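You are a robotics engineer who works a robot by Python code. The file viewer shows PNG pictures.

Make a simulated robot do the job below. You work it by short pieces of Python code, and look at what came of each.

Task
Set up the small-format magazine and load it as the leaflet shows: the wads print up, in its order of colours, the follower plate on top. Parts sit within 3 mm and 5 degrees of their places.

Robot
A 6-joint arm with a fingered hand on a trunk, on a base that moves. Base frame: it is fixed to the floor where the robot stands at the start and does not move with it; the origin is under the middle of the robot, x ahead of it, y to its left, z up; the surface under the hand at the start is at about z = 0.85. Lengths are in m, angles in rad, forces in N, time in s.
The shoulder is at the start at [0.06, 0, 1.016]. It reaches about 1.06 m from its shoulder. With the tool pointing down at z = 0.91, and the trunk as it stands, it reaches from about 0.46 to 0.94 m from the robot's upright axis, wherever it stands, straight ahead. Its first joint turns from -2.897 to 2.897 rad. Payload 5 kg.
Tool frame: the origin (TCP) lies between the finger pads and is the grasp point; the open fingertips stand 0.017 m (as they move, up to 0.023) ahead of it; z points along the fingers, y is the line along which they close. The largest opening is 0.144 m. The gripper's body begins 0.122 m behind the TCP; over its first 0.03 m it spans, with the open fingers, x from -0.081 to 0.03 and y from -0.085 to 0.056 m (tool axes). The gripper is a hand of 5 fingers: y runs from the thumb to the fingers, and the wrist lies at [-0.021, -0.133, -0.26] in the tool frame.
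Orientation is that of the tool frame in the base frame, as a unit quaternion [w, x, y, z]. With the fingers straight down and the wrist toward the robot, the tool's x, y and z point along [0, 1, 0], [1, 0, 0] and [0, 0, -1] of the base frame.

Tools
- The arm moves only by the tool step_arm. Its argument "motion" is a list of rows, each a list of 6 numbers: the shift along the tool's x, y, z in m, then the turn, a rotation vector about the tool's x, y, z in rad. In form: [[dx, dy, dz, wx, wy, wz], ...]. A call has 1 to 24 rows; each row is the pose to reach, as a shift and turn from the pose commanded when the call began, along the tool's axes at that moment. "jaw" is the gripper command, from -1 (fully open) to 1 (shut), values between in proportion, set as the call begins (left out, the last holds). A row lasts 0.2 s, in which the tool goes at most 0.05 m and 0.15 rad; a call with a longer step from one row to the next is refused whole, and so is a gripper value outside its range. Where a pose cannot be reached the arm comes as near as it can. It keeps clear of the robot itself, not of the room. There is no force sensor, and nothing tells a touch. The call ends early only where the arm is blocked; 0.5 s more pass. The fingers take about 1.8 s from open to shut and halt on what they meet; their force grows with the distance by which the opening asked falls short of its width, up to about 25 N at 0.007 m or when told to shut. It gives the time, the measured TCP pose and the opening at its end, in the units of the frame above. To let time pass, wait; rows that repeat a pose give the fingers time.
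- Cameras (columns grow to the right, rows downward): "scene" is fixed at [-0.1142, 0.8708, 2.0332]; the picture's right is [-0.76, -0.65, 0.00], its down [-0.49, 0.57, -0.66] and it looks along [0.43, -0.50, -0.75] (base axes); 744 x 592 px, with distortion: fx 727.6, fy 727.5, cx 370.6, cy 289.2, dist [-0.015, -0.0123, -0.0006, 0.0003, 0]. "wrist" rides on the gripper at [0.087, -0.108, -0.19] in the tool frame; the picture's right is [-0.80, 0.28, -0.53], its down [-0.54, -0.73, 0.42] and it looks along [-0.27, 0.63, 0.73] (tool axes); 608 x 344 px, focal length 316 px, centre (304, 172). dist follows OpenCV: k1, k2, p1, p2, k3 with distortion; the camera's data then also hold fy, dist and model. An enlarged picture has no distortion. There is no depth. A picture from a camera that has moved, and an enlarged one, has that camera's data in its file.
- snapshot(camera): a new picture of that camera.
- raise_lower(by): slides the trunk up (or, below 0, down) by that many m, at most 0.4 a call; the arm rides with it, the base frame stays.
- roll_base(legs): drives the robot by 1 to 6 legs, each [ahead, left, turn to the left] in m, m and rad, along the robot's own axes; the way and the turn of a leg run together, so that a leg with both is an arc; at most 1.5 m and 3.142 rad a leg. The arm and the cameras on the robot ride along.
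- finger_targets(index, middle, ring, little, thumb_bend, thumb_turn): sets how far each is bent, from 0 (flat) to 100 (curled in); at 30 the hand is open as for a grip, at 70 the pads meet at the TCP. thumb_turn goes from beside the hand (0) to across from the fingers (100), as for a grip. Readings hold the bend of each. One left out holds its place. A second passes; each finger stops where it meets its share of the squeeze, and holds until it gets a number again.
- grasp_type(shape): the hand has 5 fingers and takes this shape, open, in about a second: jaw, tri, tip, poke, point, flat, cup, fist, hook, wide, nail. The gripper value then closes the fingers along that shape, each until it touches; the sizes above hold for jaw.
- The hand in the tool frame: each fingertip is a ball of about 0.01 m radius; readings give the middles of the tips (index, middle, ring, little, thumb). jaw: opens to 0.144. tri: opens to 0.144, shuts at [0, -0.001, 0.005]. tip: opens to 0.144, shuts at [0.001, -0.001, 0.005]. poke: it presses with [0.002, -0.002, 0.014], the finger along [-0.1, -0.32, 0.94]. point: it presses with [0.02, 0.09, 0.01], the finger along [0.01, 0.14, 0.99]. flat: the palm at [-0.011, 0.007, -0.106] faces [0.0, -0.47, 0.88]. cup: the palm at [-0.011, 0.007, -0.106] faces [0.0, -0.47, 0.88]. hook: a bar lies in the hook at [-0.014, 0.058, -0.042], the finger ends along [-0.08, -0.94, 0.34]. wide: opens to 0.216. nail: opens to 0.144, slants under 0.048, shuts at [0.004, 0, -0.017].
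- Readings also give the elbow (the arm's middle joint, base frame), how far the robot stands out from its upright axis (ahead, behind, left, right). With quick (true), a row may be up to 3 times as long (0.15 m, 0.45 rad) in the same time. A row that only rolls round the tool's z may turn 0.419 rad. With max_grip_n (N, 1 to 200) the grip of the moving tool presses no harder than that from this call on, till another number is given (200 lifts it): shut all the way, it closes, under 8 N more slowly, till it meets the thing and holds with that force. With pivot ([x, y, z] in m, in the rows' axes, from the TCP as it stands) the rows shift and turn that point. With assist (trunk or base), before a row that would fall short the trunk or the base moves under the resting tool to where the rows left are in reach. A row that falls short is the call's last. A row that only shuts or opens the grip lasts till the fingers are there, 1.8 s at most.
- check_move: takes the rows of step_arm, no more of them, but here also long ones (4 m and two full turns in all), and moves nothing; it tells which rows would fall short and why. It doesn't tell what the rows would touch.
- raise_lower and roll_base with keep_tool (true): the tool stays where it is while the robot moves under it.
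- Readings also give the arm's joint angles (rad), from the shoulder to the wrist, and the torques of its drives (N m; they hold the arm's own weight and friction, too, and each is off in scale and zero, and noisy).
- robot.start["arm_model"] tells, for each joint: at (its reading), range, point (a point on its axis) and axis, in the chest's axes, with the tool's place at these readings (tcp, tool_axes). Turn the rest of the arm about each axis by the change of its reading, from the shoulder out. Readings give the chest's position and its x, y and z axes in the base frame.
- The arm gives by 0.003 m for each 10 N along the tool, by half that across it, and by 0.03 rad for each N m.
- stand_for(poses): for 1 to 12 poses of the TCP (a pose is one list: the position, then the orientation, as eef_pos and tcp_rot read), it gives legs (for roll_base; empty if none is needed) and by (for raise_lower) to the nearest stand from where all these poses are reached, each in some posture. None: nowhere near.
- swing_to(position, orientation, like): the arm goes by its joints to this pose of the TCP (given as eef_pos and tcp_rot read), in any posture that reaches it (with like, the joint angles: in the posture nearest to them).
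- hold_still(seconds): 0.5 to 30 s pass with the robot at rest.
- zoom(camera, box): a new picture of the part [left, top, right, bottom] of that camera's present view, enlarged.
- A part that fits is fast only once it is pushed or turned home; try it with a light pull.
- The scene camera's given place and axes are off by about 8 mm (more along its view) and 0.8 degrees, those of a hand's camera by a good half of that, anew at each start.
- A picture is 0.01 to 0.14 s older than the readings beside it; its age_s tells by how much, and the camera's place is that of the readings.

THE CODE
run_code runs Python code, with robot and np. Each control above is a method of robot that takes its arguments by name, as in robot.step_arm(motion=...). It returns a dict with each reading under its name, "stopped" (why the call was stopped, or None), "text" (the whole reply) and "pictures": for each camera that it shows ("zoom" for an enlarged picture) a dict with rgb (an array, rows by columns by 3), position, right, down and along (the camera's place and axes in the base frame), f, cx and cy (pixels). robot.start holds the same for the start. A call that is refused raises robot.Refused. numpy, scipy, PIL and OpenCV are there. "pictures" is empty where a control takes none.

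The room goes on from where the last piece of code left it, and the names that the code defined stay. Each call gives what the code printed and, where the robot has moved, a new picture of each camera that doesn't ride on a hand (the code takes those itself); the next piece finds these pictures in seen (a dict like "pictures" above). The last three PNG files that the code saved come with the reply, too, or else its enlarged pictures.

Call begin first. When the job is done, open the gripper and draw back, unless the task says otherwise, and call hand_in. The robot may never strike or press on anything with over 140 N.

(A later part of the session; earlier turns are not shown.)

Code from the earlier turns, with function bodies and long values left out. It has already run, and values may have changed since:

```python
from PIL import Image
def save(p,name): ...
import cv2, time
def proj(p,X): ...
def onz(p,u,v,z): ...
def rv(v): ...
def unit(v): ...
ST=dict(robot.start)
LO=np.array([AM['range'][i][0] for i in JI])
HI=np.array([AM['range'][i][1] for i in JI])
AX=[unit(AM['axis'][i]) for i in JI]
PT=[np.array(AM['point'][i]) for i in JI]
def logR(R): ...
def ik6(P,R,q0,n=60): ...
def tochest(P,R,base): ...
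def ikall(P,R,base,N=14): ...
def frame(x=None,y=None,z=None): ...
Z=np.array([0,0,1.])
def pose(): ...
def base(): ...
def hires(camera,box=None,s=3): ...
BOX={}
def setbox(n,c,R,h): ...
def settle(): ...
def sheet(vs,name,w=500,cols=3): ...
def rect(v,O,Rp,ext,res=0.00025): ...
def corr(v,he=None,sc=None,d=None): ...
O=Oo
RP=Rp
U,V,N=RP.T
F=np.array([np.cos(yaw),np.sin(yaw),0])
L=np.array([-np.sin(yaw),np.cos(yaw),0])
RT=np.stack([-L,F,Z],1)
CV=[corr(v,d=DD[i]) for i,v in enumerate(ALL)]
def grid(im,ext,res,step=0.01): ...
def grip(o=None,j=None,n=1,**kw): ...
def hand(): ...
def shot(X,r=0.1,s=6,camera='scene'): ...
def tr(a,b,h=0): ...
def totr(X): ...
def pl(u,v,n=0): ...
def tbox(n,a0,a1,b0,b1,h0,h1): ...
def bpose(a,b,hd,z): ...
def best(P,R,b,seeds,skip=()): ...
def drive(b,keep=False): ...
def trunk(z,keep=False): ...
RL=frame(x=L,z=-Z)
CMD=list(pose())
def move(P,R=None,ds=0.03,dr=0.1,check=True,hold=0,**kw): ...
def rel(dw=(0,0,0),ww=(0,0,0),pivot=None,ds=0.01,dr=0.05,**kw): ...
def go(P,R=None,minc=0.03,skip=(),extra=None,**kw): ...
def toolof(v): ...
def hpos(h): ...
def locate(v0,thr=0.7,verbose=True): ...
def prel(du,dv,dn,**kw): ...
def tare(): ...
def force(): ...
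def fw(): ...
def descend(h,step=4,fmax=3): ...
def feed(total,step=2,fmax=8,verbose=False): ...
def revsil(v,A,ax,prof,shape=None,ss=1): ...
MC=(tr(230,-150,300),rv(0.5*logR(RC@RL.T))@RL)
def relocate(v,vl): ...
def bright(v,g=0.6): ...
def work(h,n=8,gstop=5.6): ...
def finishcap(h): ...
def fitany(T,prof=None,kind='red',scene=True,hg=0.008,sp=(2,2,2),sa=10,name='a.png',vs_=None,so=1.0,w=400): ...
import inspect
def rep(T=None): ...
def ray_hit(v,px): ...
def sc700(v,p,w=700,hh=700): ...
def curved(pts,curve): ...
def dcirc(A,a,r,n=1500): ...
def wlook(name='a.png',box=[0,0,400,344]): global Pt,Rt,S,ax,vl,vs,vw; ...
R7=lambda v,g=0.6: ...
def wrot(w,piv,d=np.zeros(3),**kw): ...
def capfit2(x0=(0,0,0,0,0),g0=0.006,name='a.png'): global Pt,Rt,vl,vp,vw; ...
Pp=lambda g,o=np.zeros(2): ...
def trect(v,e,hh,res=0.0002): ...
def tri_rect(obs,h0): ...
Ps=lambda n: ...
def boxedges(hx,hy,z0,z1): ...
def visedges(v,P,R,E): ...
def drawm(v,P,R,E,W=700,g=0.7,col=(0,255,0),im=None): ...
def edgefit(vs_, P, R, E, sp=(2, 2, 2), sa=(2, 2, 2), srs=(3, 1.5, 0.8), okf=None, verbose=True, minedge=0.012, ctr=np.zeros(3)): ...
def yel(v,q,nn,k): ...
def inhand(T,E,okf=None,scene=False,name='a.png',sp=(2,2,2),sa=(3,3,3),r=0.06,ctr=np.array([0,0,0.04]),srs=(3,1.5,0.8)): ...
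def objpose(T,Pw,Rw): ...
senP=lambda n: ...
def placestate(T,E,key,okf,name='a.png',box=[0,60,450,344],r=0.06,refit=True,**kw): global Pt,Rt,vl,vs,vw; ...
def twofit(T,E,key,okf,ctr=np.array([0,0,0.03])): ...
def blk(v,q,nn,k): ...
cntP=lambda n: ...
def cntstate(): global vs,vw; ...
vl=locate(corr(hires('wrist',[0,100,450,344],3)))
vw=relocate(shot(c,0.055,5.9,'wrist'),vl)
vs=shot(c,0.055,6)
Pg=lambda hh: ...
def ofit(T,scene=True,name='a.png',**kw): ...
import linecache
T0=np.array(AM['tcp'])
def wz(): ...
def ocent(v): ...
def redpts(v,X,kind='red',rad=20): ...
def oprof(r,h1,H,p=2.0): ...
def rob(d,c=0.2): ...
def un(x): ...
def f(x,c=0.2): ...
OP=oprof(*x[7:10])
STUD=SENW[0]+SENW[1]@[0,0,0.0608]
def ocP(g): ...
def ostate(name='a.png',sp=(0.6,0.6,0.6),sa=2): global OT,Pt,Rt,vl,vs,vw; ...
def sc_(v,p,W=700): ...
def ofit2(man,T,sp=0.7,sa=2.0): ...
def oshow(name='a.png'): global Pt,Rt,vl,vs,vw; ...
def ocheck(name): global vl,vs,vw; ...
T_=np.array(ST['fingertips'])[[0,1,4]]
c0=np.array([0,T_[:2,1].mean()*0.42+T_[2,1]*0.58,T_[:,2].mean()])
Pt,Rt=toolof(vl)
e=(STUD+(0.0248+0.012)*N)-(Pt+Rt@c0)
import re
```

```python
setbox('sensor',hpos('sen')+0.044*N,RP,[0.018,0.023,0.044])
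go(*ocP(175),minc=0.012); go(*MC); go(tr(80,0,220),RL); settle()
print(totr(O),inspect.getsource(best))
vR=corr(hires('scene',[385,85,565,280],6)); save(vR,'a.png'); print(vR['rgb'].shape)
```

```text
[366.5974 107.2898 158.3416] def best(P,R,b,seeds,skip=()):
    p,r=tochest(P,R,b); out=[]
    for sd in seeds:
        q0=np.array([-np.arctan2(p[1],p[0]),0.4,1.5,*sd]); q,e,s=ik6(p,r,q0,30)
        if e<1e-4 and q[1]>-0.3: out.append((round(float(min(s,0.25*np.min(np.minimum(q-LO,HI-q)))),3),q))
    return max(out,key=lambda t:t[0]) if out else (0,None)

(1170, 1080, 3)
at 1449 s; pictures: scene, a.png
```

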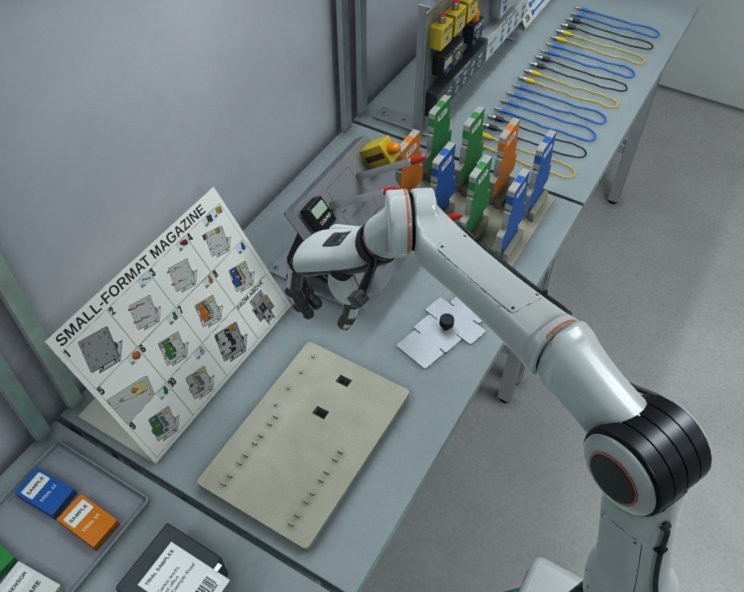

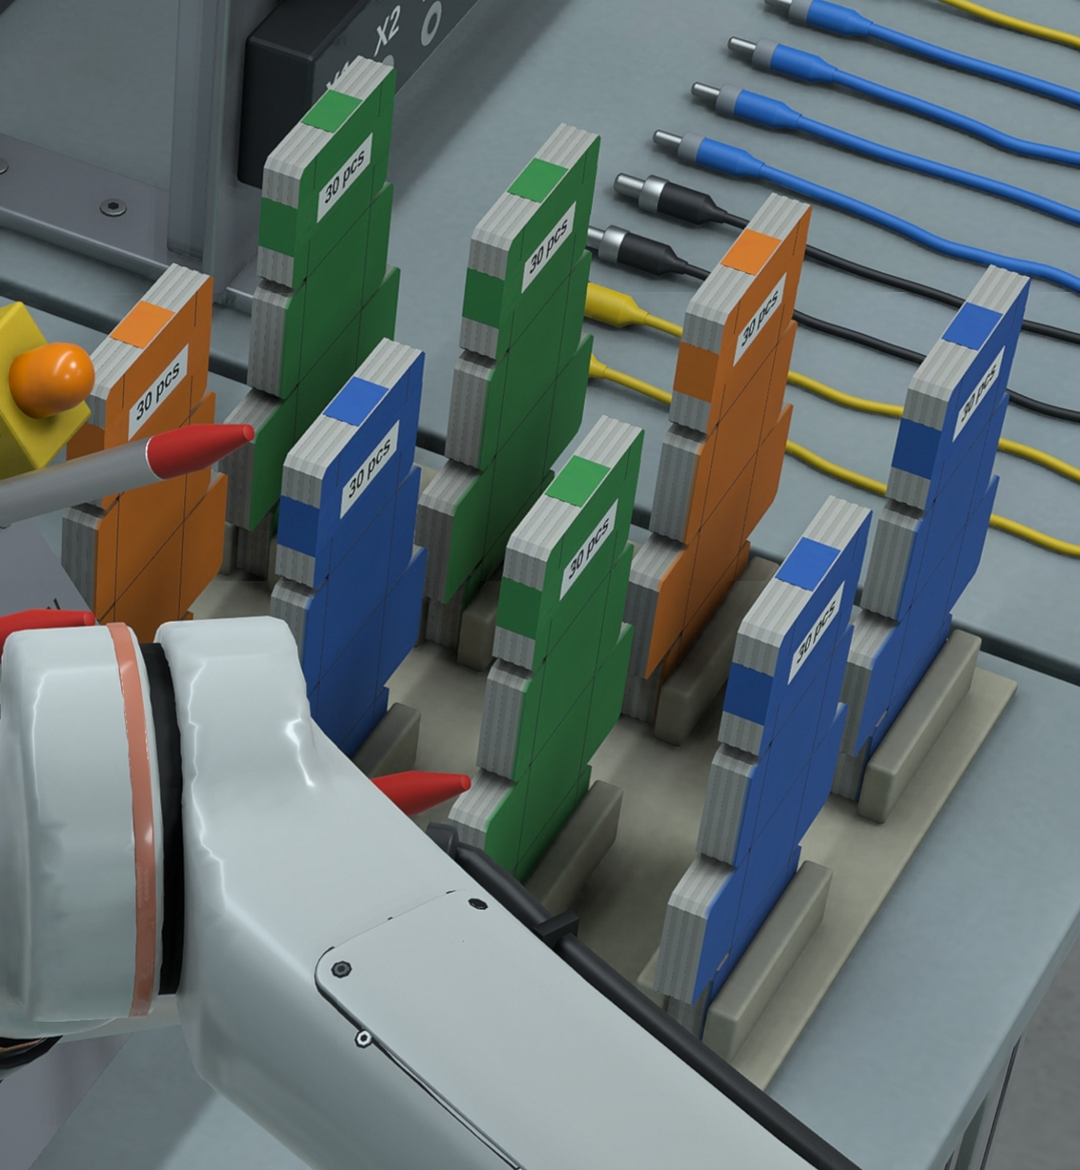

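```python
print([ (type(v), v['rgb'].shape if isinstance(v,dict) else None) for v in CV])
e=np.array([-75,75,-125,105])/1000
ims=[rect(locate(v,verbose=False),O,RP,e,0.0002) for v in CV if isinstance(v,dict)]
st=np.stack([im.astype(np.float32).mean(2) for im in ims]); hp=np.stack([s_-cv2.medianBlur(s_.astype(np.uint8),21) for s_ in st]); m=np.median(hp,0)
im=np.clip(200+m*2.5,0,255).astype(np.uint8); im=np.dstack([im]*3); im=grid(im,e,0.0002); im[(im[...,2]==0)&(im[...,0]==255)]=(200,0,0); Image.fromarray(im).save('a.png'); ENG=m
```

```text
[(<class 'dict'>, (1032, 1215, 3)), (<class 'dict'>, (1032, 1215, 3)), (<class 'dict'>, (1032, 1215, 3)), (<class 'dict'>, (1032, 1215, 3)), (<class 'dict'>, (1032, 1215, 3)), (<class 'dict'>, (1032, 1215, 3)), (<class 'dict'>, (1032, 1215, 3)), (<class 'dict'>, (1170, 990, 3))]
at 1449 s; pictures: a.png
```

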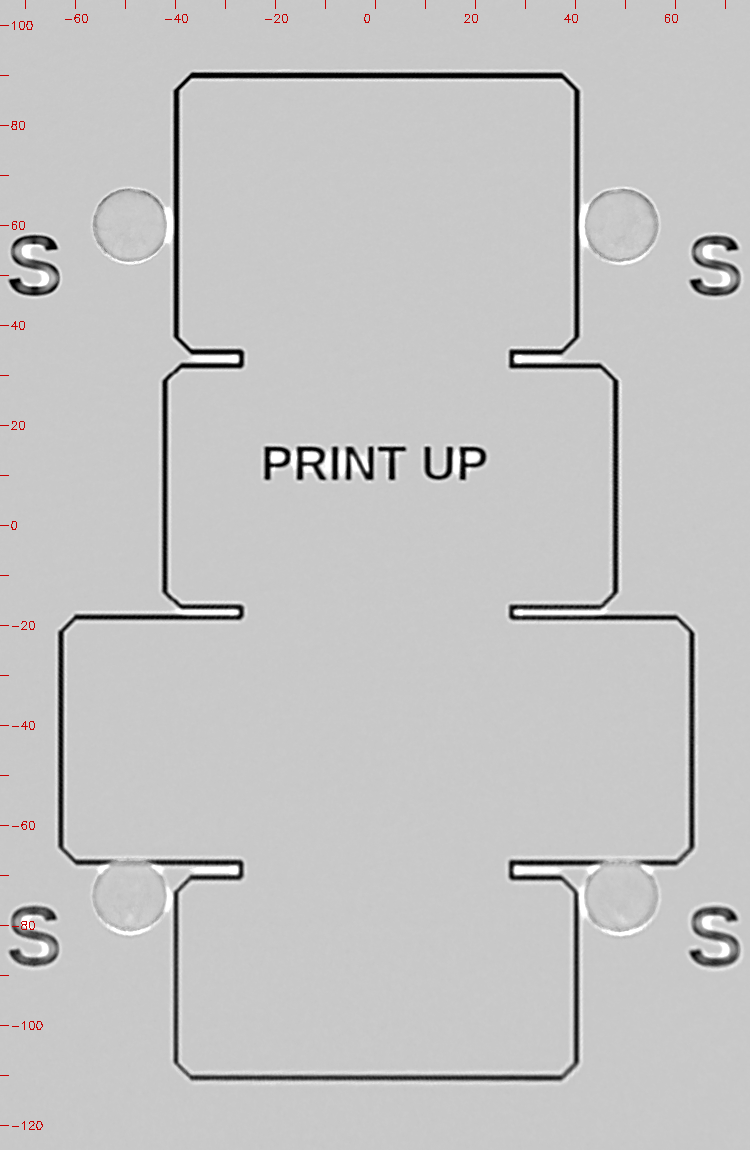

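```python
RW=frame(y=-N,z=-V); print(np.round(RP.T@RW,2))
import itertools,time
seeds=[(0,1.2,0),(0,1.2,-1.5),(0,1.2,1.5),(0.5,1.8,-0.5),(-0.5,1.8,0.5)]
def evalb(b,verbose=False):
    P1=tr(660,-30,400); s0,q=best(P1,RL,b,seeds[:3])
    if q is None: return -1
    worst=9; out=[]
    def seg_(q,Pa,Ra,Pb,Rb,n=5):
        nonlocal worst
        w=logR(Ra.T@Rb)
        for k in range(1,n+1):
            q,e,s=ik6(*tochest(Pa+(Pb-Pa)*k/n,Ra@rv(w*k/n),b),q)
            if e>1e-3: worst=-1; return None
            worst=min(worst,s,0.25*np.min(np.minimum(q-LO,HI-q)),0.1+0.25*(q[1]+0.3))
        if verbose: print(np.round(q,2),round(worst,3))
        return q
    for a_,b_ in ((590,75),(735,75),(590,-135),(735,-135)):
        q1=seg_(q,P1,RL,tr(a_,b_,400),RL,2)
        if q1 is None or seg_(q1,tr(a_,b_,400),RL,tr(a_,b_,165),RL,3) is None: return -1
    q1=seg_(q,P1,RL,pl(0,85,230),RW,8)
    if q1 is None: return -1
    q1=seg_(q1,pl(0,85,230),RW,pl(0,75,20),RW,4)
    if q1 is None or seg_(q1,pl(0,75,20),RW,pl(0,130,20),RW,2) is None: return -1
    return worst
t=time.time(); res=[]
for a_,b_,hd,z in itertools.product((250,350,450,550,650),(-640,-570),(0,),(1.05,1.17)):
    res.append((round(evalb(bpose(a_,b_,hd,z)),3),a_,b_,hd,z))
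print(sorted(res,reverse=True),time.time()-t)
Image.fromarray(np.zeros((8,8,3),np.uint8)).save('a.png')
```

```text
[[-1.  0. -0.]
 [-0. -0. -1.]
 [ 0. -1.  0.]]
[(-1, 650, -570, 0, 1.17), (-1, 650, -570, 0, 1.05), (-1, 650, -640, 0, 1.17), (-1, 650, -640, 0, 1.05), (-1, 550, -570, 0, 1.17), (-1, 550, -570, 0, 1.05), (-1, 550, -640, 0, 1.17), (-1, 550, -640, 0, 1.05), (-1, 450, -570, 0, 1.17), (-1, 450, -570, 0, 1.05), (-1, 450, -640, 0, 1.17), (-1, 450, -640, 0, 1.05), (-1, 350, -570, 0, 1.17), (-1, 350, -570, 0, 1.05), (-1, 350, -640, 0, 1.17), (-1, 350, -640, 0, 1.05), (-1, 250, -570, 0, 1.17), (-1, 250, -570, 0, 1.05), (-1, 250, -640, 0, 1.17), (-1, 250, -640, 0, 1.05)] 2.1798245906829834
at 1449 s; pictures: a.png
```

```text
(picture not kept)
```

```python
for a_,b_,z in ((450,-570,1.17),(366,-570,1.17),(250,-570,1.17)):
    b=bpose(a_,b_,0,z); print(a_,b_,z)
    for nm,P,R in (('pickfar',tr(735,75,165),RL),('liftfar',tr(735,75,400),RL),('picknear',tr(590,-135,165),RL),('liftnear',tr(590,-135,400),RL),('front',pl(0,85,230),RW),('mid',pl(0,75,120),RW),('place',pl(0,75,25),RW)):
        so=ikall(P,R,b,10); W_=P+R@[-0.021,-0.133,-0.26]; print(' ',nm,'wrist',np.round(totr(W_)),[ (np.round(q_,2).tolist(),round(s_,2)) for q_,s_ in so][:2])
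print(np.array(PT),np.array(AX),T0)
Image.fromarray(np.zeros((8,8,3),np.uint8)).save('a.png')
```

```text
450 -570 1.17
  pickfar wrist [756. -58. 425.] [([0.6, 0.41, 1.72, 0.52, 0.65, -1.27], np.float64(0.15)), ([0.6, 0.41, 1.72, -2.29, -0.65, 2.21], np.float64(0.15))]
  liftfar wrist [756. -58. 660.] [([0.6, 0.28, 1.31, -2.4, -1.21, 2.76], np.float64(0.14)), ([0.6, 0.28, 1.31, 0.07, 1.21, -1.05], np.float64(0.15))]
  picknear wrist [ 611. -268.  425.] [([0.59, -0.26, 2.51, -2.18, -0.55, 2.02], np.float64(0.1)), ([0.59, -0.26, 2.51, 0.69, 0.55, -1.4], np.float64(0.1))]
  liftnear wrist [ 611. -268.  660.] [([0.59, -0.46, 2.06, 0.08, 1.19, -1.04], np.float64(0.16)), ([0.59, -0.46, 2.06, -2.41, -1.19, 2.76], np.float64(0.16))]
  front wrist [388.  34. 654.] [([-0.11, 0.28, 1.32, -0.6, 1.89, -0.49], np.float64(0.14)), ([-0.11, 0.28, 1.32, -2.54, -1.89, -2.42], np.float64(0.14))]
  mid wrist [388. 114. 578.] [([-0.1, 0.54, 1.14, -0.55, 1.79, -0.46], np.float64(0.12))]
  place wrist [388. 189. 520.] [([-0.09, 0.84, 0.79, -0.58, 1.85, -0.5], np.float64(0.08))]
366 -570 1.17
  pickfar wrist [756. -58. 425.] [([0.71, 0.54, 1.52, 0.47, 0.79, -1.37], np.float64(0.16)), ([0.71, 0.54, 1.52, -2.26, -0.79, 2.19], np.float64(0.15))]
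  liftfar wrist [756. -58. 660.] [([0.71, 0.45, 1.07, -2.31, -1.35, 2.72], np.float64(0.11)), ([0.71, 0.45, 1.07, 0.07, 1.35, -1.18], np.float64(0.12))]
  picknear wrist [ 611. -268.  425.] [([0.79, -0.1, 2.36, -2.08, -0.68, 1.83], np.float64(0.14)), ([0.79, -0.1, 2.36, 0.72, 0.68, -1.66], np.float64(0.14))]
  liftnear wrist [ 611. -268.  660.] [([0.79, -0.3, 1.94, 0.16, 1.26, -1.29], np.float64(0.19)), ([0.79, -0.3, 1.94, -2.28, -1.26, 2.55], np.float64(0.2))]
  front wrist [388.  34. 654.] [([0.04, 0.27, 1.34, -0.6, 1.88, -0.64], np.float64(0.14)), ([0.04, 0.27, 1.34, -2.54, -1.88, -2.58], np.float64(0.14))]
  mid wrist [388. 114. 578.] [([0.03, 0.53, 1.15, -0.55, 1.78, -0.59], np.float64(0.12)), ([0.04, 0.53, 1.15, -2.59, -1.78, -2.62], np.float64(0.12))]
  place wrist [388. 189. 520.] [([0.03, 0.83, 0.81, -0.58, 1.84, -0.61], np.float64(0.08))]
250 -570 1.17
  pickfar wrist [756. -58. 425.] [([0.84, 0.79, 1.12, 0.35, 1.02, -1.44], np.float64(0.12)), ([0.84, 0.79, 1.12, -2.24, -1.02, 2.25], np.float64(0.12))]
  liftfar wrist [756. -58. 660.] [([0.84, 0.95, 0.24, -2.11, -1.8, 2.93], np.float64(0.01)), ([0.84, 0.96, 0.24, -0.1, 1.8, -1.33], np.float64(0.0))]
  picknear wrist [ 611. -268.  425.] [([0.98, 0.14, 2.1, -2.06, -0.83, 1.76], np.float64(0.18)), ([0.98, 0.14, 2.09, 0.65, 0.83, -1.82], np.float64(0.19))]
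  liftnear wrist [ 611. -268.  660.] [([0.98, -0.05, 1.7, 0.19, 1.37, -1.52], np.float64(0.19)), ([0.98, -0.05, 1.7, -2.18, -1.37, 2.4], np.float64(0.18))]
  front wrist [388.  34. 654.] [([0.25, 0.32, 1.27, -0.62, 1.91, -0.86], np.float64(0.13))]
  mid wrist [388. 114. 578.] [([0.22, 0.58, 1.07, -2.58, -1.82, -2.79], np.float64(0.11)), ([0.22, 0.58, 1.07, -0.57, 1.82, -0.79], np.float64(0.11))]
  place wrist [388. 189. 520.] [([0.19, 0.9, 0.69, -0.62, 1.91, -0.81], np.float64(0.06)), ([0.19, 0.9, 0.69, -2.53, -1.9, -2.72], np.float64(0.06))]
[[ 0.0599  0.     -0.1714]
 [ 0.0599 -0.0001  0.0002]
 [-0.0068  0.0717  0.3424]
 [ 0.0822 -0.0241  0.3834]
 [ 0.2721 -0.2285  0.3873]
 [ 0.3142 -0.2285  0.3314]] [[ 0.0001  0.0001 -1.    ]
 [ 0.7326  0.6806  0.0001]
 [ 0.7326  0.6806  0.0001]
 [ 0.6806 -0.7326  0.0141]
 [ 0.9698  0.2202  0.1046]
 [ 0.6019 -0.0001 -0.7986]] [ 0.4054 -0.2072  0.1272]
at 1449 s; pictures: a.png
```

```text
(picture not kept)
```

```python
def evalb(b,verbose=False):
    P1=tr(660,-30,400); q,e,s=ik6(*tochest(P1,RL,b),np.array([0.7,0.1,1.5,0.1,1.3,-1.2]))
    if e>1e-3: return -1
    worst=9
    def seg_(q,Pa,Ra,Pb,Rb,n=5):
        nonlocal worst
        if q is None: return None
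        w=logR(Ra.T@Rb)
        for k in range(1,n+1):
            q,e,s=ik6(*tochest(Pa+(Pb-Pa)*k/n,Ra@rv(w*k/n),b),q)
            if e>1e-3: worst=-1; return None
            worst=min(worst,s,0.25*np.min(np.minimum(q-LO,HI-q)),0.1+0.5*(q[1]+0.28))
        if verbose: print(np.round(q,2),round(worst,3))
        return q
    for a_,b_ in ((590,75),(735,75),(590,-135),(735,-135)):
        seg_(seg_(q,P1,RL,tr(a_,b_,400),RL,2),tr(a_,b_,400),RL,tr(a_,b_,165),RL,3)
    q1=seg_(q,P1,RL,pl(0,85,230),RW,8); q1=seg_(q1,pl(0,85,230),RW,pl(0,75,20),RW,4); seg_(q1,pl(0,75,20),RW,pl(0,130,20),RW,2)
    return worst
res=[(round(float(evalb(bpose(a_,b_,0,z))),3),a_,b_,z) for a_,b_,z in itertools.product((300,340,380,420),(-600,-580,-562),(1.12,1.175))]
print(sorted(res,reverse=True)); evalb(bpose(*sorted(res)[-1][1:3],0,sorted(res)[-1][3]),True)
vT=corr(hires('scene',[380,200,744,592],2)); save(vT,'a.png')
```

```text
[(-1.0, 420, -562, 1.175), (-1.0, 420, -562, 1.12), (-1.0, 420, -580, 1.175), (-1.0, 420, -580, 1.12), (-1.0, 420, -600, 1.175), (-1.0, 420, -600, 1.12), (-1.0, 380, -562, 1.175), (-1.0, 380, -562, 1.12), (-1.0, 380, -580, 1.175), (-1.0, 380, -580, 1.12), (-1.0, 380, -600, 1.175), (-1.0, 380, -600, 1.12), (-1.0, 340, -562, 1.175), (-1.0, 340, -562, 1.12), (-1.0, 340, -580, 1.175), (-1.0, 340, -580, 1.12), (-1.0, 340, -600, 1.175), (-1.0, 340, -600, 1.12), (-1.0, 300, -562, 1.175), (-1.0, 300, -562, 1.12), (-1.0, 300, -580, 1.175), (-1.0, 300, -580, 1.12), (-1.0, 300, -600, 1.175), (-1.0, 300, -600, 1.12)]
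[ 0.41  0.09  1.56  0.02  1.06 -0.81] 0.173
[ 0.41  0.26  1.94  0.53  0.47 -1.06] 0.118
[ 0.65  0.31  1.28  0.09  1.24 -1.11] 0.118
[ 0.65  0.44  1.68  0.53  0.69 -1.34] 0.118
[ 0.69 -0.42  2.05  0.12  1.22 -1.16] 0.028
[ 0.69 -0.21  2.48  0.73  0.6  -1.55] 0.02
[ 0.96 -0.12  1.79  0.2   1.34 -1.5 ] 0.02
[ 0.96  0.08  2.18  0.68  0.8  -1.82] 0.02
[-0.06  0.25  1.38 -0.59  1.85 -0.53] 0.02
[-0.05  0.81  0.86 -0.56  1.79 -0.51] 0.02
at 1449 s; pictures: a.png
```

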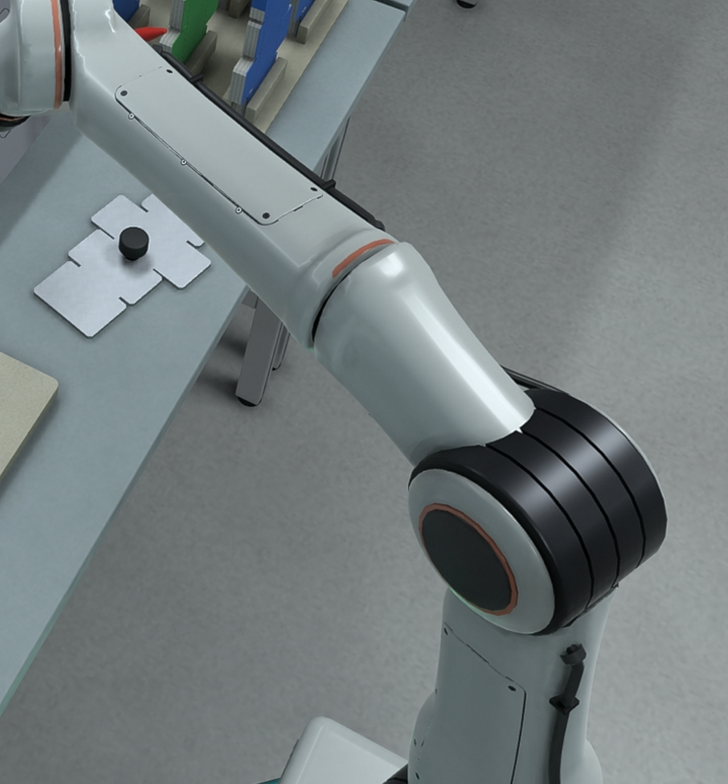

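```python
src=inspect.getsource(evalb).replace('pl(0,75,20)','pl(0,75,33)').replace('pl(0,130,20)','pl(0,118,36)'); exec(src)
res=[(round(float(evalb(bpose(a_,b_,0,z))),3),a_,b_,z) for a_,b_,z in itertools.product((300,330,360,390),(-580,-562,-550),(1.14,1.175))]
print(sorted(res,reverse=True)); evalb(bpose(*sorted(res)[-1][1:3],0,sorted(res)[-1][3]),True)
for X in ((380+250/2,200+400/2),): print(totr(onz(seen['scene'],*X,0.0)) if True else '')
Image.fromarray(np.zeros((8,8,3),np.uint8)).save('a.png')
```

```text
[(0.06, 300, -550, 1.175), (0.059, 330, -550, 1.175), (0.049, 360, -562, 1.175), (0.046, 330, -562, 1.175), (0.045, 360, -550, 1.14), (0.043, 360, -550, 1.175), (0.042, 330, -550, 1.14), (0.04, 300, -562, 1.175), (0.038, 390, -550, 1.14), (0.036, 300, -550, 1.14), (0.034, 390, -562, 1.175), (0.028, 390, -550, 1.175), (0.018, 390, -562, 1.14), (0.015, 360, -562, 1.14), (0.001, 330, -562, 1.14), (-1.0, 390, -580, 1.175), (-1.0, 390, -580, 1.14), (-1.0, 360, -580, 1.175), (-1.0, 360, -580, 1.14), (-1.0, 330, -580, 1.175), (-1.0, 330, -580, 1.14), (-1.0, 300, -562, 1.14), (-1.0, 300, -580, 1.175), (-1.0, 300, -580, 1.14)]
[ 0.62  0.24  1.38  0.1   1.2  -1.08] 0.154
[ 0.62  0.38  1.77  0.56  0.65 -1.33] 0.152
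[ 0.81  0.57  0.91  0.06  1.46 -1.29] 0.097
[ 0.81  0.63  1.38  0.44  0.9  -1.46] 0.097
[ 0.95 -0.19  1.86  0.19  1.34 -1.48] 0.097
[ 0.95  0.01  2.26  0.7   0.79 -1.82] 0.077
[ 1.12  0.16  1.48  0.18  1.48 -1.67] 0.077
[ 1.12  0.32  1.86  0.56  0.97 -1.91] 0.077
[ 0.17  0.23  1.4  -0.59  1.85 -0.75] 0.077
[ 0.13  0.74  0.97 -0.54  1.75 -0.67] 0.077
[ 0.13  0.86  0.67 -0.66  1.99 -0.78] 0.06
[ 818.672  -165.9116 -870.    ]
at 1449 s; pictures: a.png
```

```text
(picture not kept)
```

```python
go(tr(80,-60,230),RL); trunk(1.175); print(ST['trunk travel left (down, up)'],totr(pose()[0]))
drive(bpose(345,-631,0,1.175)); drive(bpose(345,-552,0,1.175)); settle(); CMD[:]=pose(); print(base(),totr(CMD[0]),ST['stopped'],ST['stands out'])
vR=corr(hires('scene',[385,85,565,280],6))
go(tr(560,-40,400),RL); settle(); vw=corr(hires('wrist',[0,0,608,344],2)); save(vw,'a.png')
```

```text
[-0.584, 0.006] [ 79.2648 -59.0402 408.9   ]
base [-0.1364, -0.0361, 0.185] [ 356.8514 -632.05   -870.    ]
base [-0.0635, -0.0121, 0.187] [ 346.544  -555.9963 -870.    ]
(-0.0634, -0.0121, 0.187, 1.1752) [531.1668  22.8458 408.5   ] None [0.659, 0.319, 0.319, 0.319]
at 1459 s; pictures: scene, a.png
```

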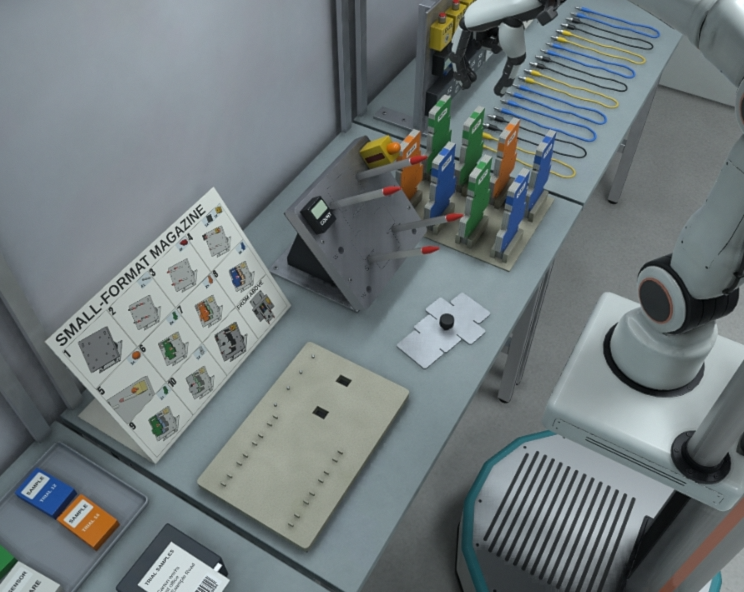

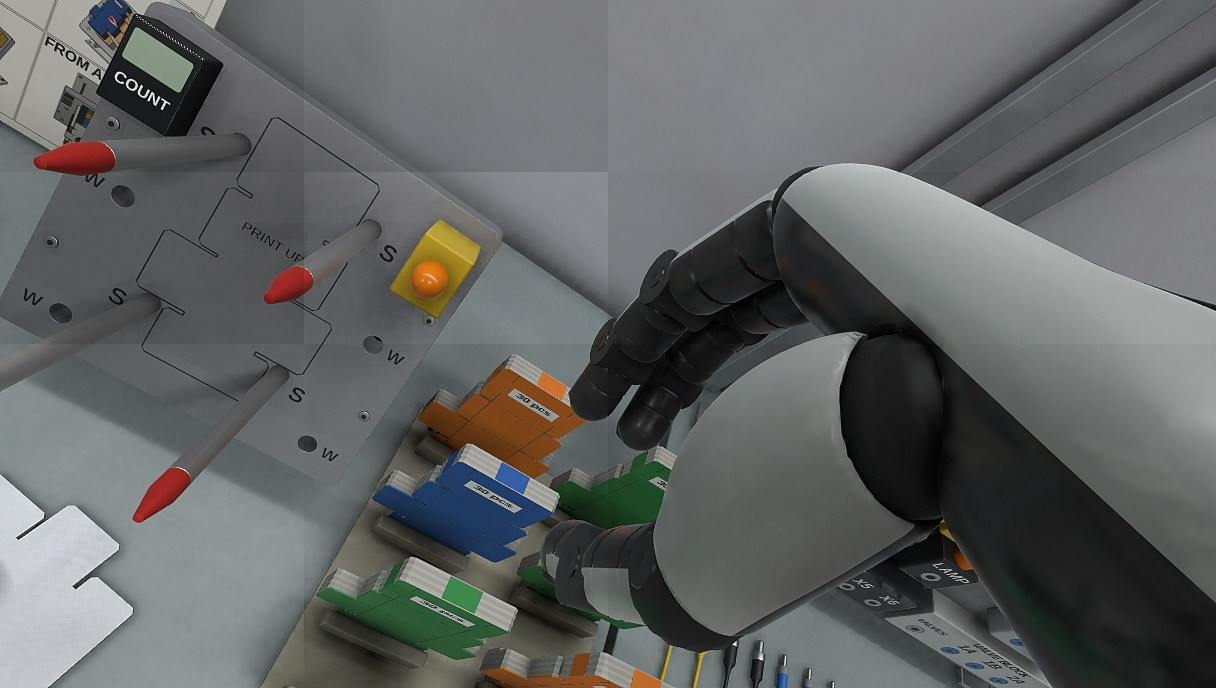

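```python
vA=locate(corr(hires('wrist',[0,0,400,344],3)))
go(tr(700,-130,330),RL); settle(); vB=corr(hires('wrist',[0,0,400,344],3)); vBl=locate(vB)
go(tr(760,-30,330),RL); settle(); vC=corr(hires('wrist',[0,0,400,344],3)); vCl=locate(vC)
# wad outline in its own frame (mm): origin at centre of back face, x right, y up, z to the print side
half=lambda wm:[(37,100),(40,97),(40,47.7),(37,44.7),(27,44.7),(27,42),(wm-3,42),(wm,39),(wm,-3.2),(wm-3,-6.2),(27,-6.2),(27,-8.3),(60,-8.3),(63,-11.3),(63,-54),(60,-57),(27,-57),(27,-60.3),(37,-60.3),(40,-63.3),(40,-97),(37,-100)]
WO=np.array(half(48)+[(-x_,y_) for x_,y_ in half(42)[::-1]],float); WT=15.0
RK=np.column_stack([-L,Z,-F])
def wadedges(z=None):
    z=WT if z is None else z; E=[]
    for i in range(len(WO)):
        a,b=WO[i],WO[(i+1)%len(WO)]; d=b-a
        if np.linalg.norm(d)<12 or (abs(a[0])<=27.01 or abs(b[0])<=27.01) and np.linalg.norm(d)<25: continue
        if abs(a[0])==27: a=np.array([np.sign(a[0])*(49 if a[1]>-20 else 42),a[1]])
        if abs(b[0])==27: b=np.array([np.sign(b[0])*(49 if b[1]>-20 else 42),b[1]])
        n=unit([-d[1],d[0],0]); E.append((np.r_[a,z]/1000,np.r_[b,z]/1000,np.array([0,0,1.]),np.array([0,0,-1.])))
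    return E
EW=wadedges()
def drawwad(v,P,R,im=None,W=None,col=(0,255,0),back=True,g=0.75):
    W=W or v['rgb'].shape[1]; k=W/v['rgb'].shape[1]
    if im is None: im=cv2.resize(bright(v,g)['rgb'],(W,int(round(v['rgb'].shape[0]*k))),interpolation=cv2.INTER_CUBIC if k>1 else cv2.INTER_AREA)
    for z in ((WT,0) if back else (WT,)):
        X=P+np.c_[WO,np.full(len(WO),z)]/1000@R.T
        if z==0: X=X[[-2,-1,0,1]]
        if ((X-v['position'])@v['along']).min()<0.03: continue
        cv2.polylines(im,[np.round(((proj(v,X)+0.5)*k-0.5)*16).astype(np.int32)],z>0,col,1,cv2.LINE_AA,4)
    return im
# top front corners in the scene picture -> rough places
for nm,(x_,y_) in dict(o1=(213,277),b1=(425,353),g1=(644,430),b2=(873,511),g2=(395,70),g3=(600,138),o2=(811,207),b3=(1030,279)).items():
    print(nm,np.round(totr(onz(vR,x_,y_,1.056))))
sheet([vA,vB,vC],'a.png',520,3)
```

```text
locate n 21 res 0.03 shift [ 0.6 -0.8 -0.3] [ 1.7 -0.  -0.2]
locate n 11 res 0.02 shift [-0.  -0.6 -1. ] [-0.5  0.3 -0.2]
locate n 3 res 0.02 shift [ 0.9 -0.  -0.7] [-0.5 -0.5 -0.8]
o1 [629. 117. 186.]
b1 [628.  32. 186.]
g1 [629. -53. 186.]
b2 [ 629. -138.  186.]
g2 [776. 117. 186.]
g3 [775.  32. 186.]
o2 [776. -53. 186.]
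b3 [ 776. -137.  186.]
at 1464 s; pictures: scene, a.png
```

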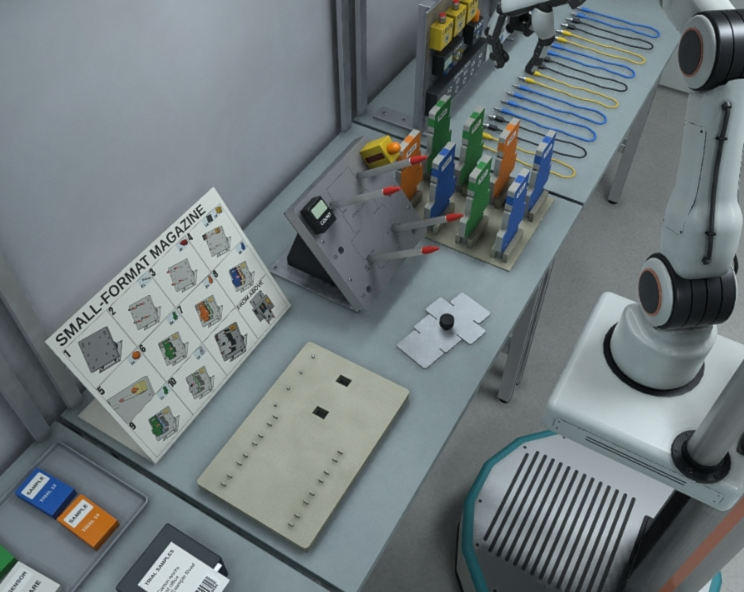

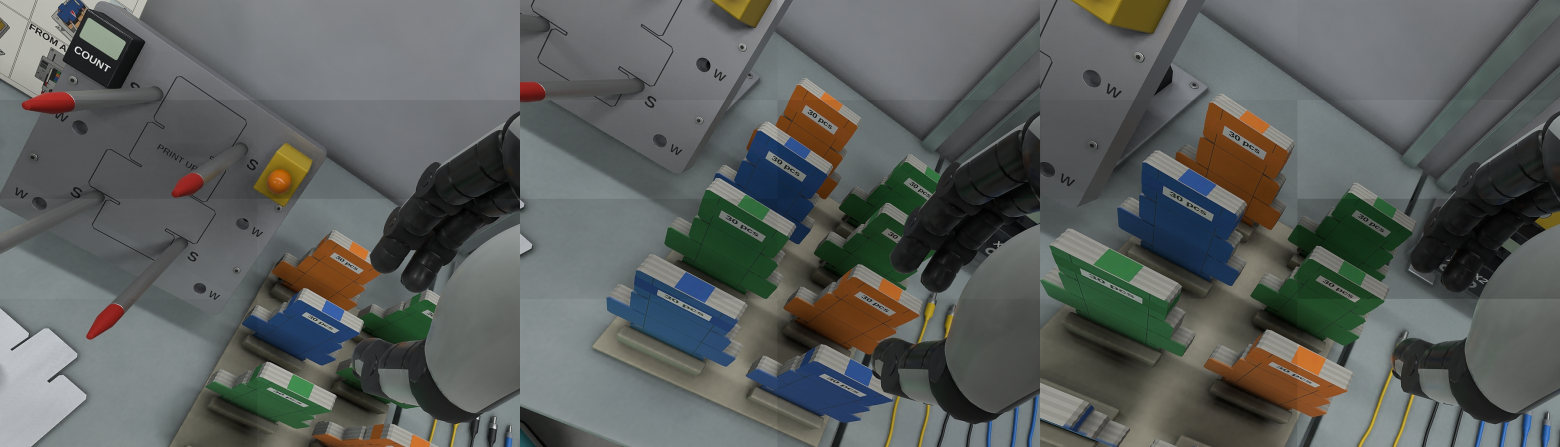

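```python
def iscol(px,kind):
    r,g,b=[float(t) for t in px]
    if kind=='g': return g>1.3*r and g>1.25*b and g>22
    if kind=='o': return r>1.35*g and r>2.0*b and r>35
    if kind=='b': return b>1.35*g and b>1.8*r and b>30
def wadok(kind):
    def ok(v,q,nn,k):
        im=v['rgb']; t=[]
        for sg in (1,-1):
            p=np.clip(np.round(q+sg*nn*max(2.5,0.9*k)).astype(int),0,[im.shape[1]-1,im.shape[0]-1]); t.append(iscol(im[p[1],p[0]],kind))
        return t[0]!=t[1]
    return ok
WADS={}
for nm,a_,b_ in (('o1',589,117),('b1',589,32),('g1',589,-53),('b2',589,-138),('g2',736,117),('g3',736,32),('o2',736,-53),('b3',736,-138)):
    P,R=edgefit([vR,vA,vB,vC],tr(a_,b_+15,86),RK,EW,sp=(4,4,4),sa=(1.5,1,1),okf=wadok(nm[0]),srs=(5,2.5,1.2),ctr=np.array([0,0.05,0.015])); WADS[nm]=(P,R); print(nm,np.round(totr(P+R@[0,0.1,0.015]),1))
ims=[]
for v in (vR,vB):
    im=None
    for nm,(P,R) in WADS.items(): im=drawwad(v,P,R,im)
    ims.append(dict(rgb=im))
sheet(ims,'a.png',850,2)
```

```text
edgefit [ 2.07  0.97 -0.52  0.29  0.18 -0.11] n 623 inl 417 med 0.1
o1 [591.2 117.3 187. ]
edgefit [ 2.05  1.05 -0.45  0.26  0.13 -0.16] n 720 inl 481 med 0.1
b1 [591.2  32.2 187.1]
edgefit [ 2.36 -0.11 -0.93  0.16  0.09 -0.1 ] n 770 inl 546 med 0.11
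g1 [591.4 -52.2 185.9]
edgefit [ 2.52  0.62 -0.79  0.23 -0.01 -0.1 ] n 418 inl 324 med 0.09
b2 [ 591.6 -137.4  186.6]
edgefit [ 2.38  0.9  -0.54  0.31  0.22  0.18] n 483 inl 366 med 0.12
g2 [738.2 117.3 186.9]
edgefit [ 2.53  0.29 -0.74  0.2   0.07  0.22] n 556 inl 388 med 0.1
g3 [738.3  32.6 186.3]
edgefit [ 3.15 -0.33 -0.94  0.15 -0.06  0.16] n 630 inl 431 med 0.11
o2 [739.  -52.2 185.7]
edgefit [ 4.09 -1.48 -1.13  0.16 -0.1   0.02] n 383 inl 309 med 0.12
b3 [ 740.1 -137.   184.5]
at 1464 s; pictures: a.png
```

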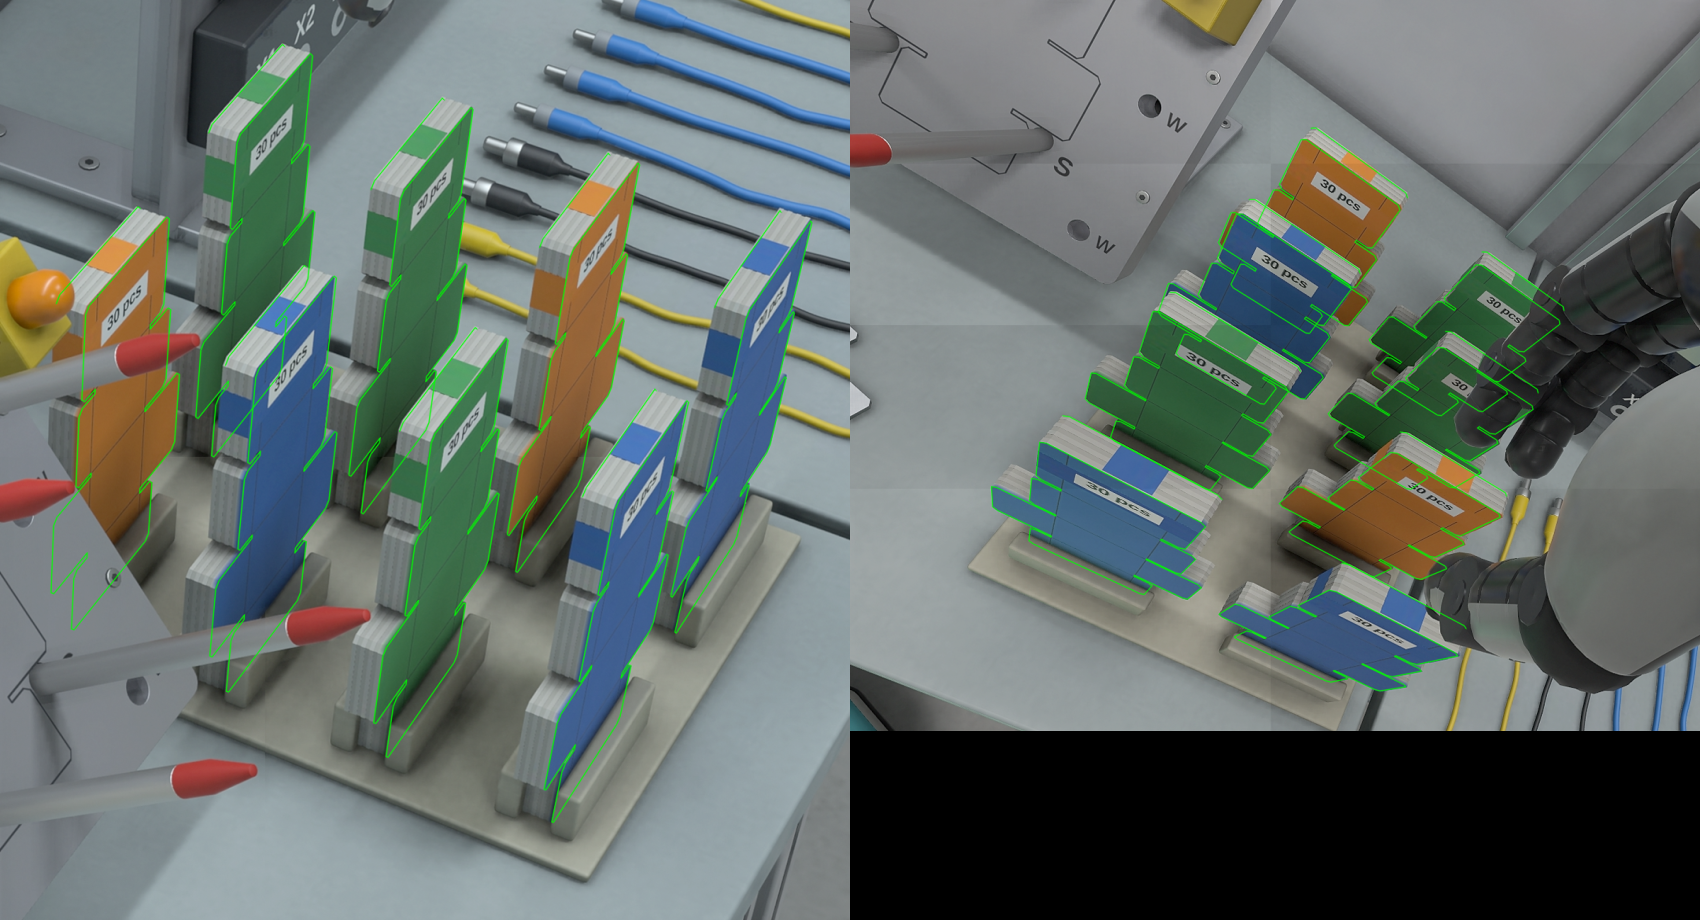

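```python
sc=seen['scene']; vP=corr(hires('scene',[350,0,520,140],4)); 
print([np.round(totr(onz(vP,(x_-350)*4,y_*4,0.85))).tolist() for x_,y_ in ((368,118),(417,128),(425,118),(395,103))])
del BOX['wads']
for nm,(P,R) in WADS.items(): setbox(nm,P+R@[0,0,0.0075],R,[0.063,0.1,0.008])
tbox('rack',520,810,-165,165,-20,12); tbox('panel',880,1400,170,400,-20,500)
def wadx(T,r=0.009):
    pts=[]
    for i in range(len(WO)):
        a,b=WO[i],WO[(i+1)%len(WO)]; n=int(np.linalg.norm(b-a)/12)+1
        pts+=[a+(b-a)*k/n for k in range(n)]
    pts=np.array(pts); X=np.c_[pts,np.full(len(pts),7.5)]/1000; return np.c_[T[0]+X@T[1].T,np.full(len(X),r)]
GD=14.0   # ball centres this far below the top edge
WT0=[np.array([0,-0.0008+0.0075,0.0052+(100-GD)/1000]),RL.T@RK]
def wadgrasp(nm): return objpose(WT0,*WADS[nm])
nm='g1'; grip(0.040,max_grip_n=25); P,R=wadgrasp(nm); print(totr(P))
go(P+0.10*Z,R); go(P+0.035*Z,R,minc=0.005,ds=0.02); settle()
def wadfit(P,R,kind,scene=True,name='a.png',sp=(3,3,3),sa=(2,2,2),srs=(4,2,1),loc=False,box=[120,110,400,344],W=750):
    global vw,vs
    vw=corr(hires('wrist',box,4))
    if loc: vw=locate(vw,verbose=False)
    vv=[vw]
    if scene: vs=shot(P+R@[0,0,0.015],0.125,5); vv.append(vs)
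    P,R=edgefit(vv,P,R,EW,sp=sp,sa=sa,okf=wadok(kind),srs=srs,ctr=np.array([0,0.08,0.0075]))
    if name: sheet([dict(rgb=drawwad(v,P,R,W=W)) for v in vv],name,W,len(vv))
    Pt,Rt=toolof(vw); return P,R,[Rt.T@(P-Pt),Rt.T@R]
Pw,Rw,T_=wadfit(*WADS[nm],nm[0],scene=False,sa=(.5,.5,.5))
e=(CMD[0]+CMD[1]@(T_[0]+T_[1]@[0,0.086,0.0075]))-(WADS[nm][0]+WADS[nm][1]@[0,0.086,0.0075]); print(RT.T@e*1000)
```

```text
[[852.0, 383.0, -20.0], [880.0, 250.0, -20.0], [929.0, 252.0, -20.0], [947.0, 354.0, -20.0]]
[591.4163 -43.8893 177.1136]
edgefit [ 0.81  0.33 -0.93 -0.19 -0.26  0.12] n 134 inl 112 med 0.01
[ 1.0601 -0.1787  0.8365]
at 1468 s; pictures: scene, a.png
```

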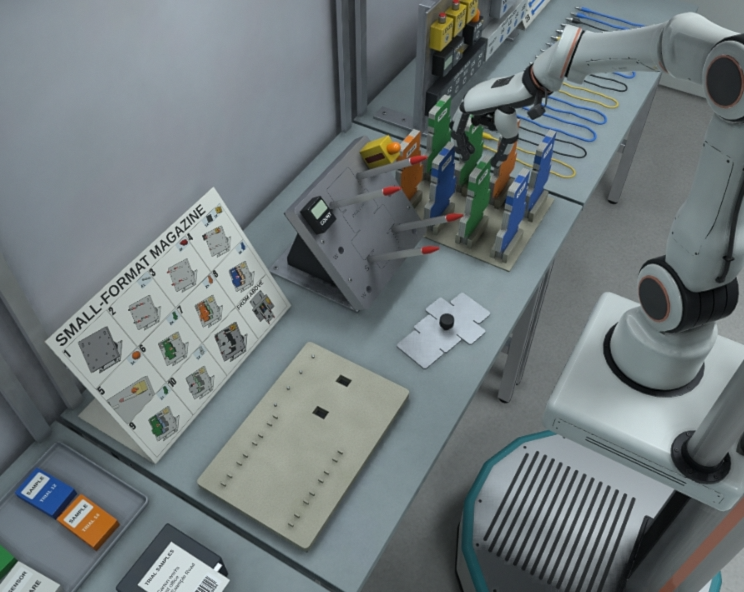

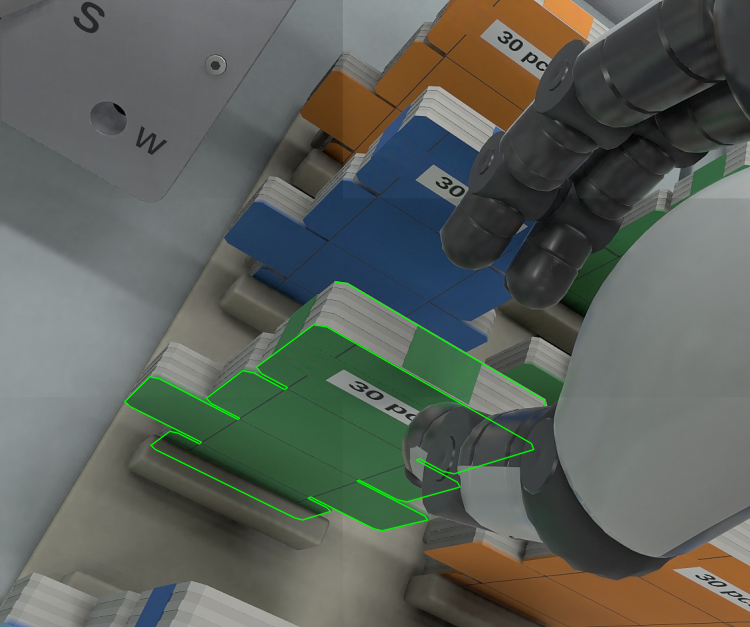

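```python
move(P+e+0.016*Z,R,ds=0.008); settle(); tare(); ok=descend(totr(P+e)[2],8,2.5)
if ok:
    grip(j=1,max_grip_n=18); settle(); hand(); print(fw())
    for k in range(3): rel([0,0,0.004]); settle(); print(np.round(fw(),1),ST['opening'])
    rel([0,0,0.03],ds=0.01); settle(); print(fw()); del BOX[nm]
    Pt,Rt=pose(); Pw,Rw,WTT=wadfit(Pt+Rt@WT0[0],Rt@WT0[1],nm[0])
    def trel(T): print('in hand: top',np.round((T[0]+T[1]@[0,0.086,0.0075])*1000,1),'turn',np.round(np.degrees(logR(T[1]@WT0[1].T)),2))
    trel(WTT)
```

```text
cmd [592.5 -44.1 178. ] d [0.5 2.  1. ] F [-0.3  0.  -0.4] op 0.0388
tri 0.0103 [67.0, 67.0, 100.0, 100.0, 67.0, 100.0] [[0.013, 0.0158, 0.005], [-0.0116, 0.0146, 0.0052], [-0.036, -0.0059, -0.0936], [-0.0517, -0.0081, -0.0993], [0.0, -0.0151, 0.0036]]
[-0.3914  0.1238  1.2563]
[-0.4  0.3  0.9] 0.0103
[-0.7  0.3  0.7] 0.0103
[-0.1  0.7  0.9] 0.0103
[0.5133 2.1303 0.9088]
edgefit [-0.79  0.69  0.1  -0.92  0.14  0.3 ] n 417 inl 307 med 0.11
in hand: top [ 0.3 -0.1  4.1] turn [ 0.93 -0.36 -0.05]
at 1480 s; pictures: scene, a.png
```

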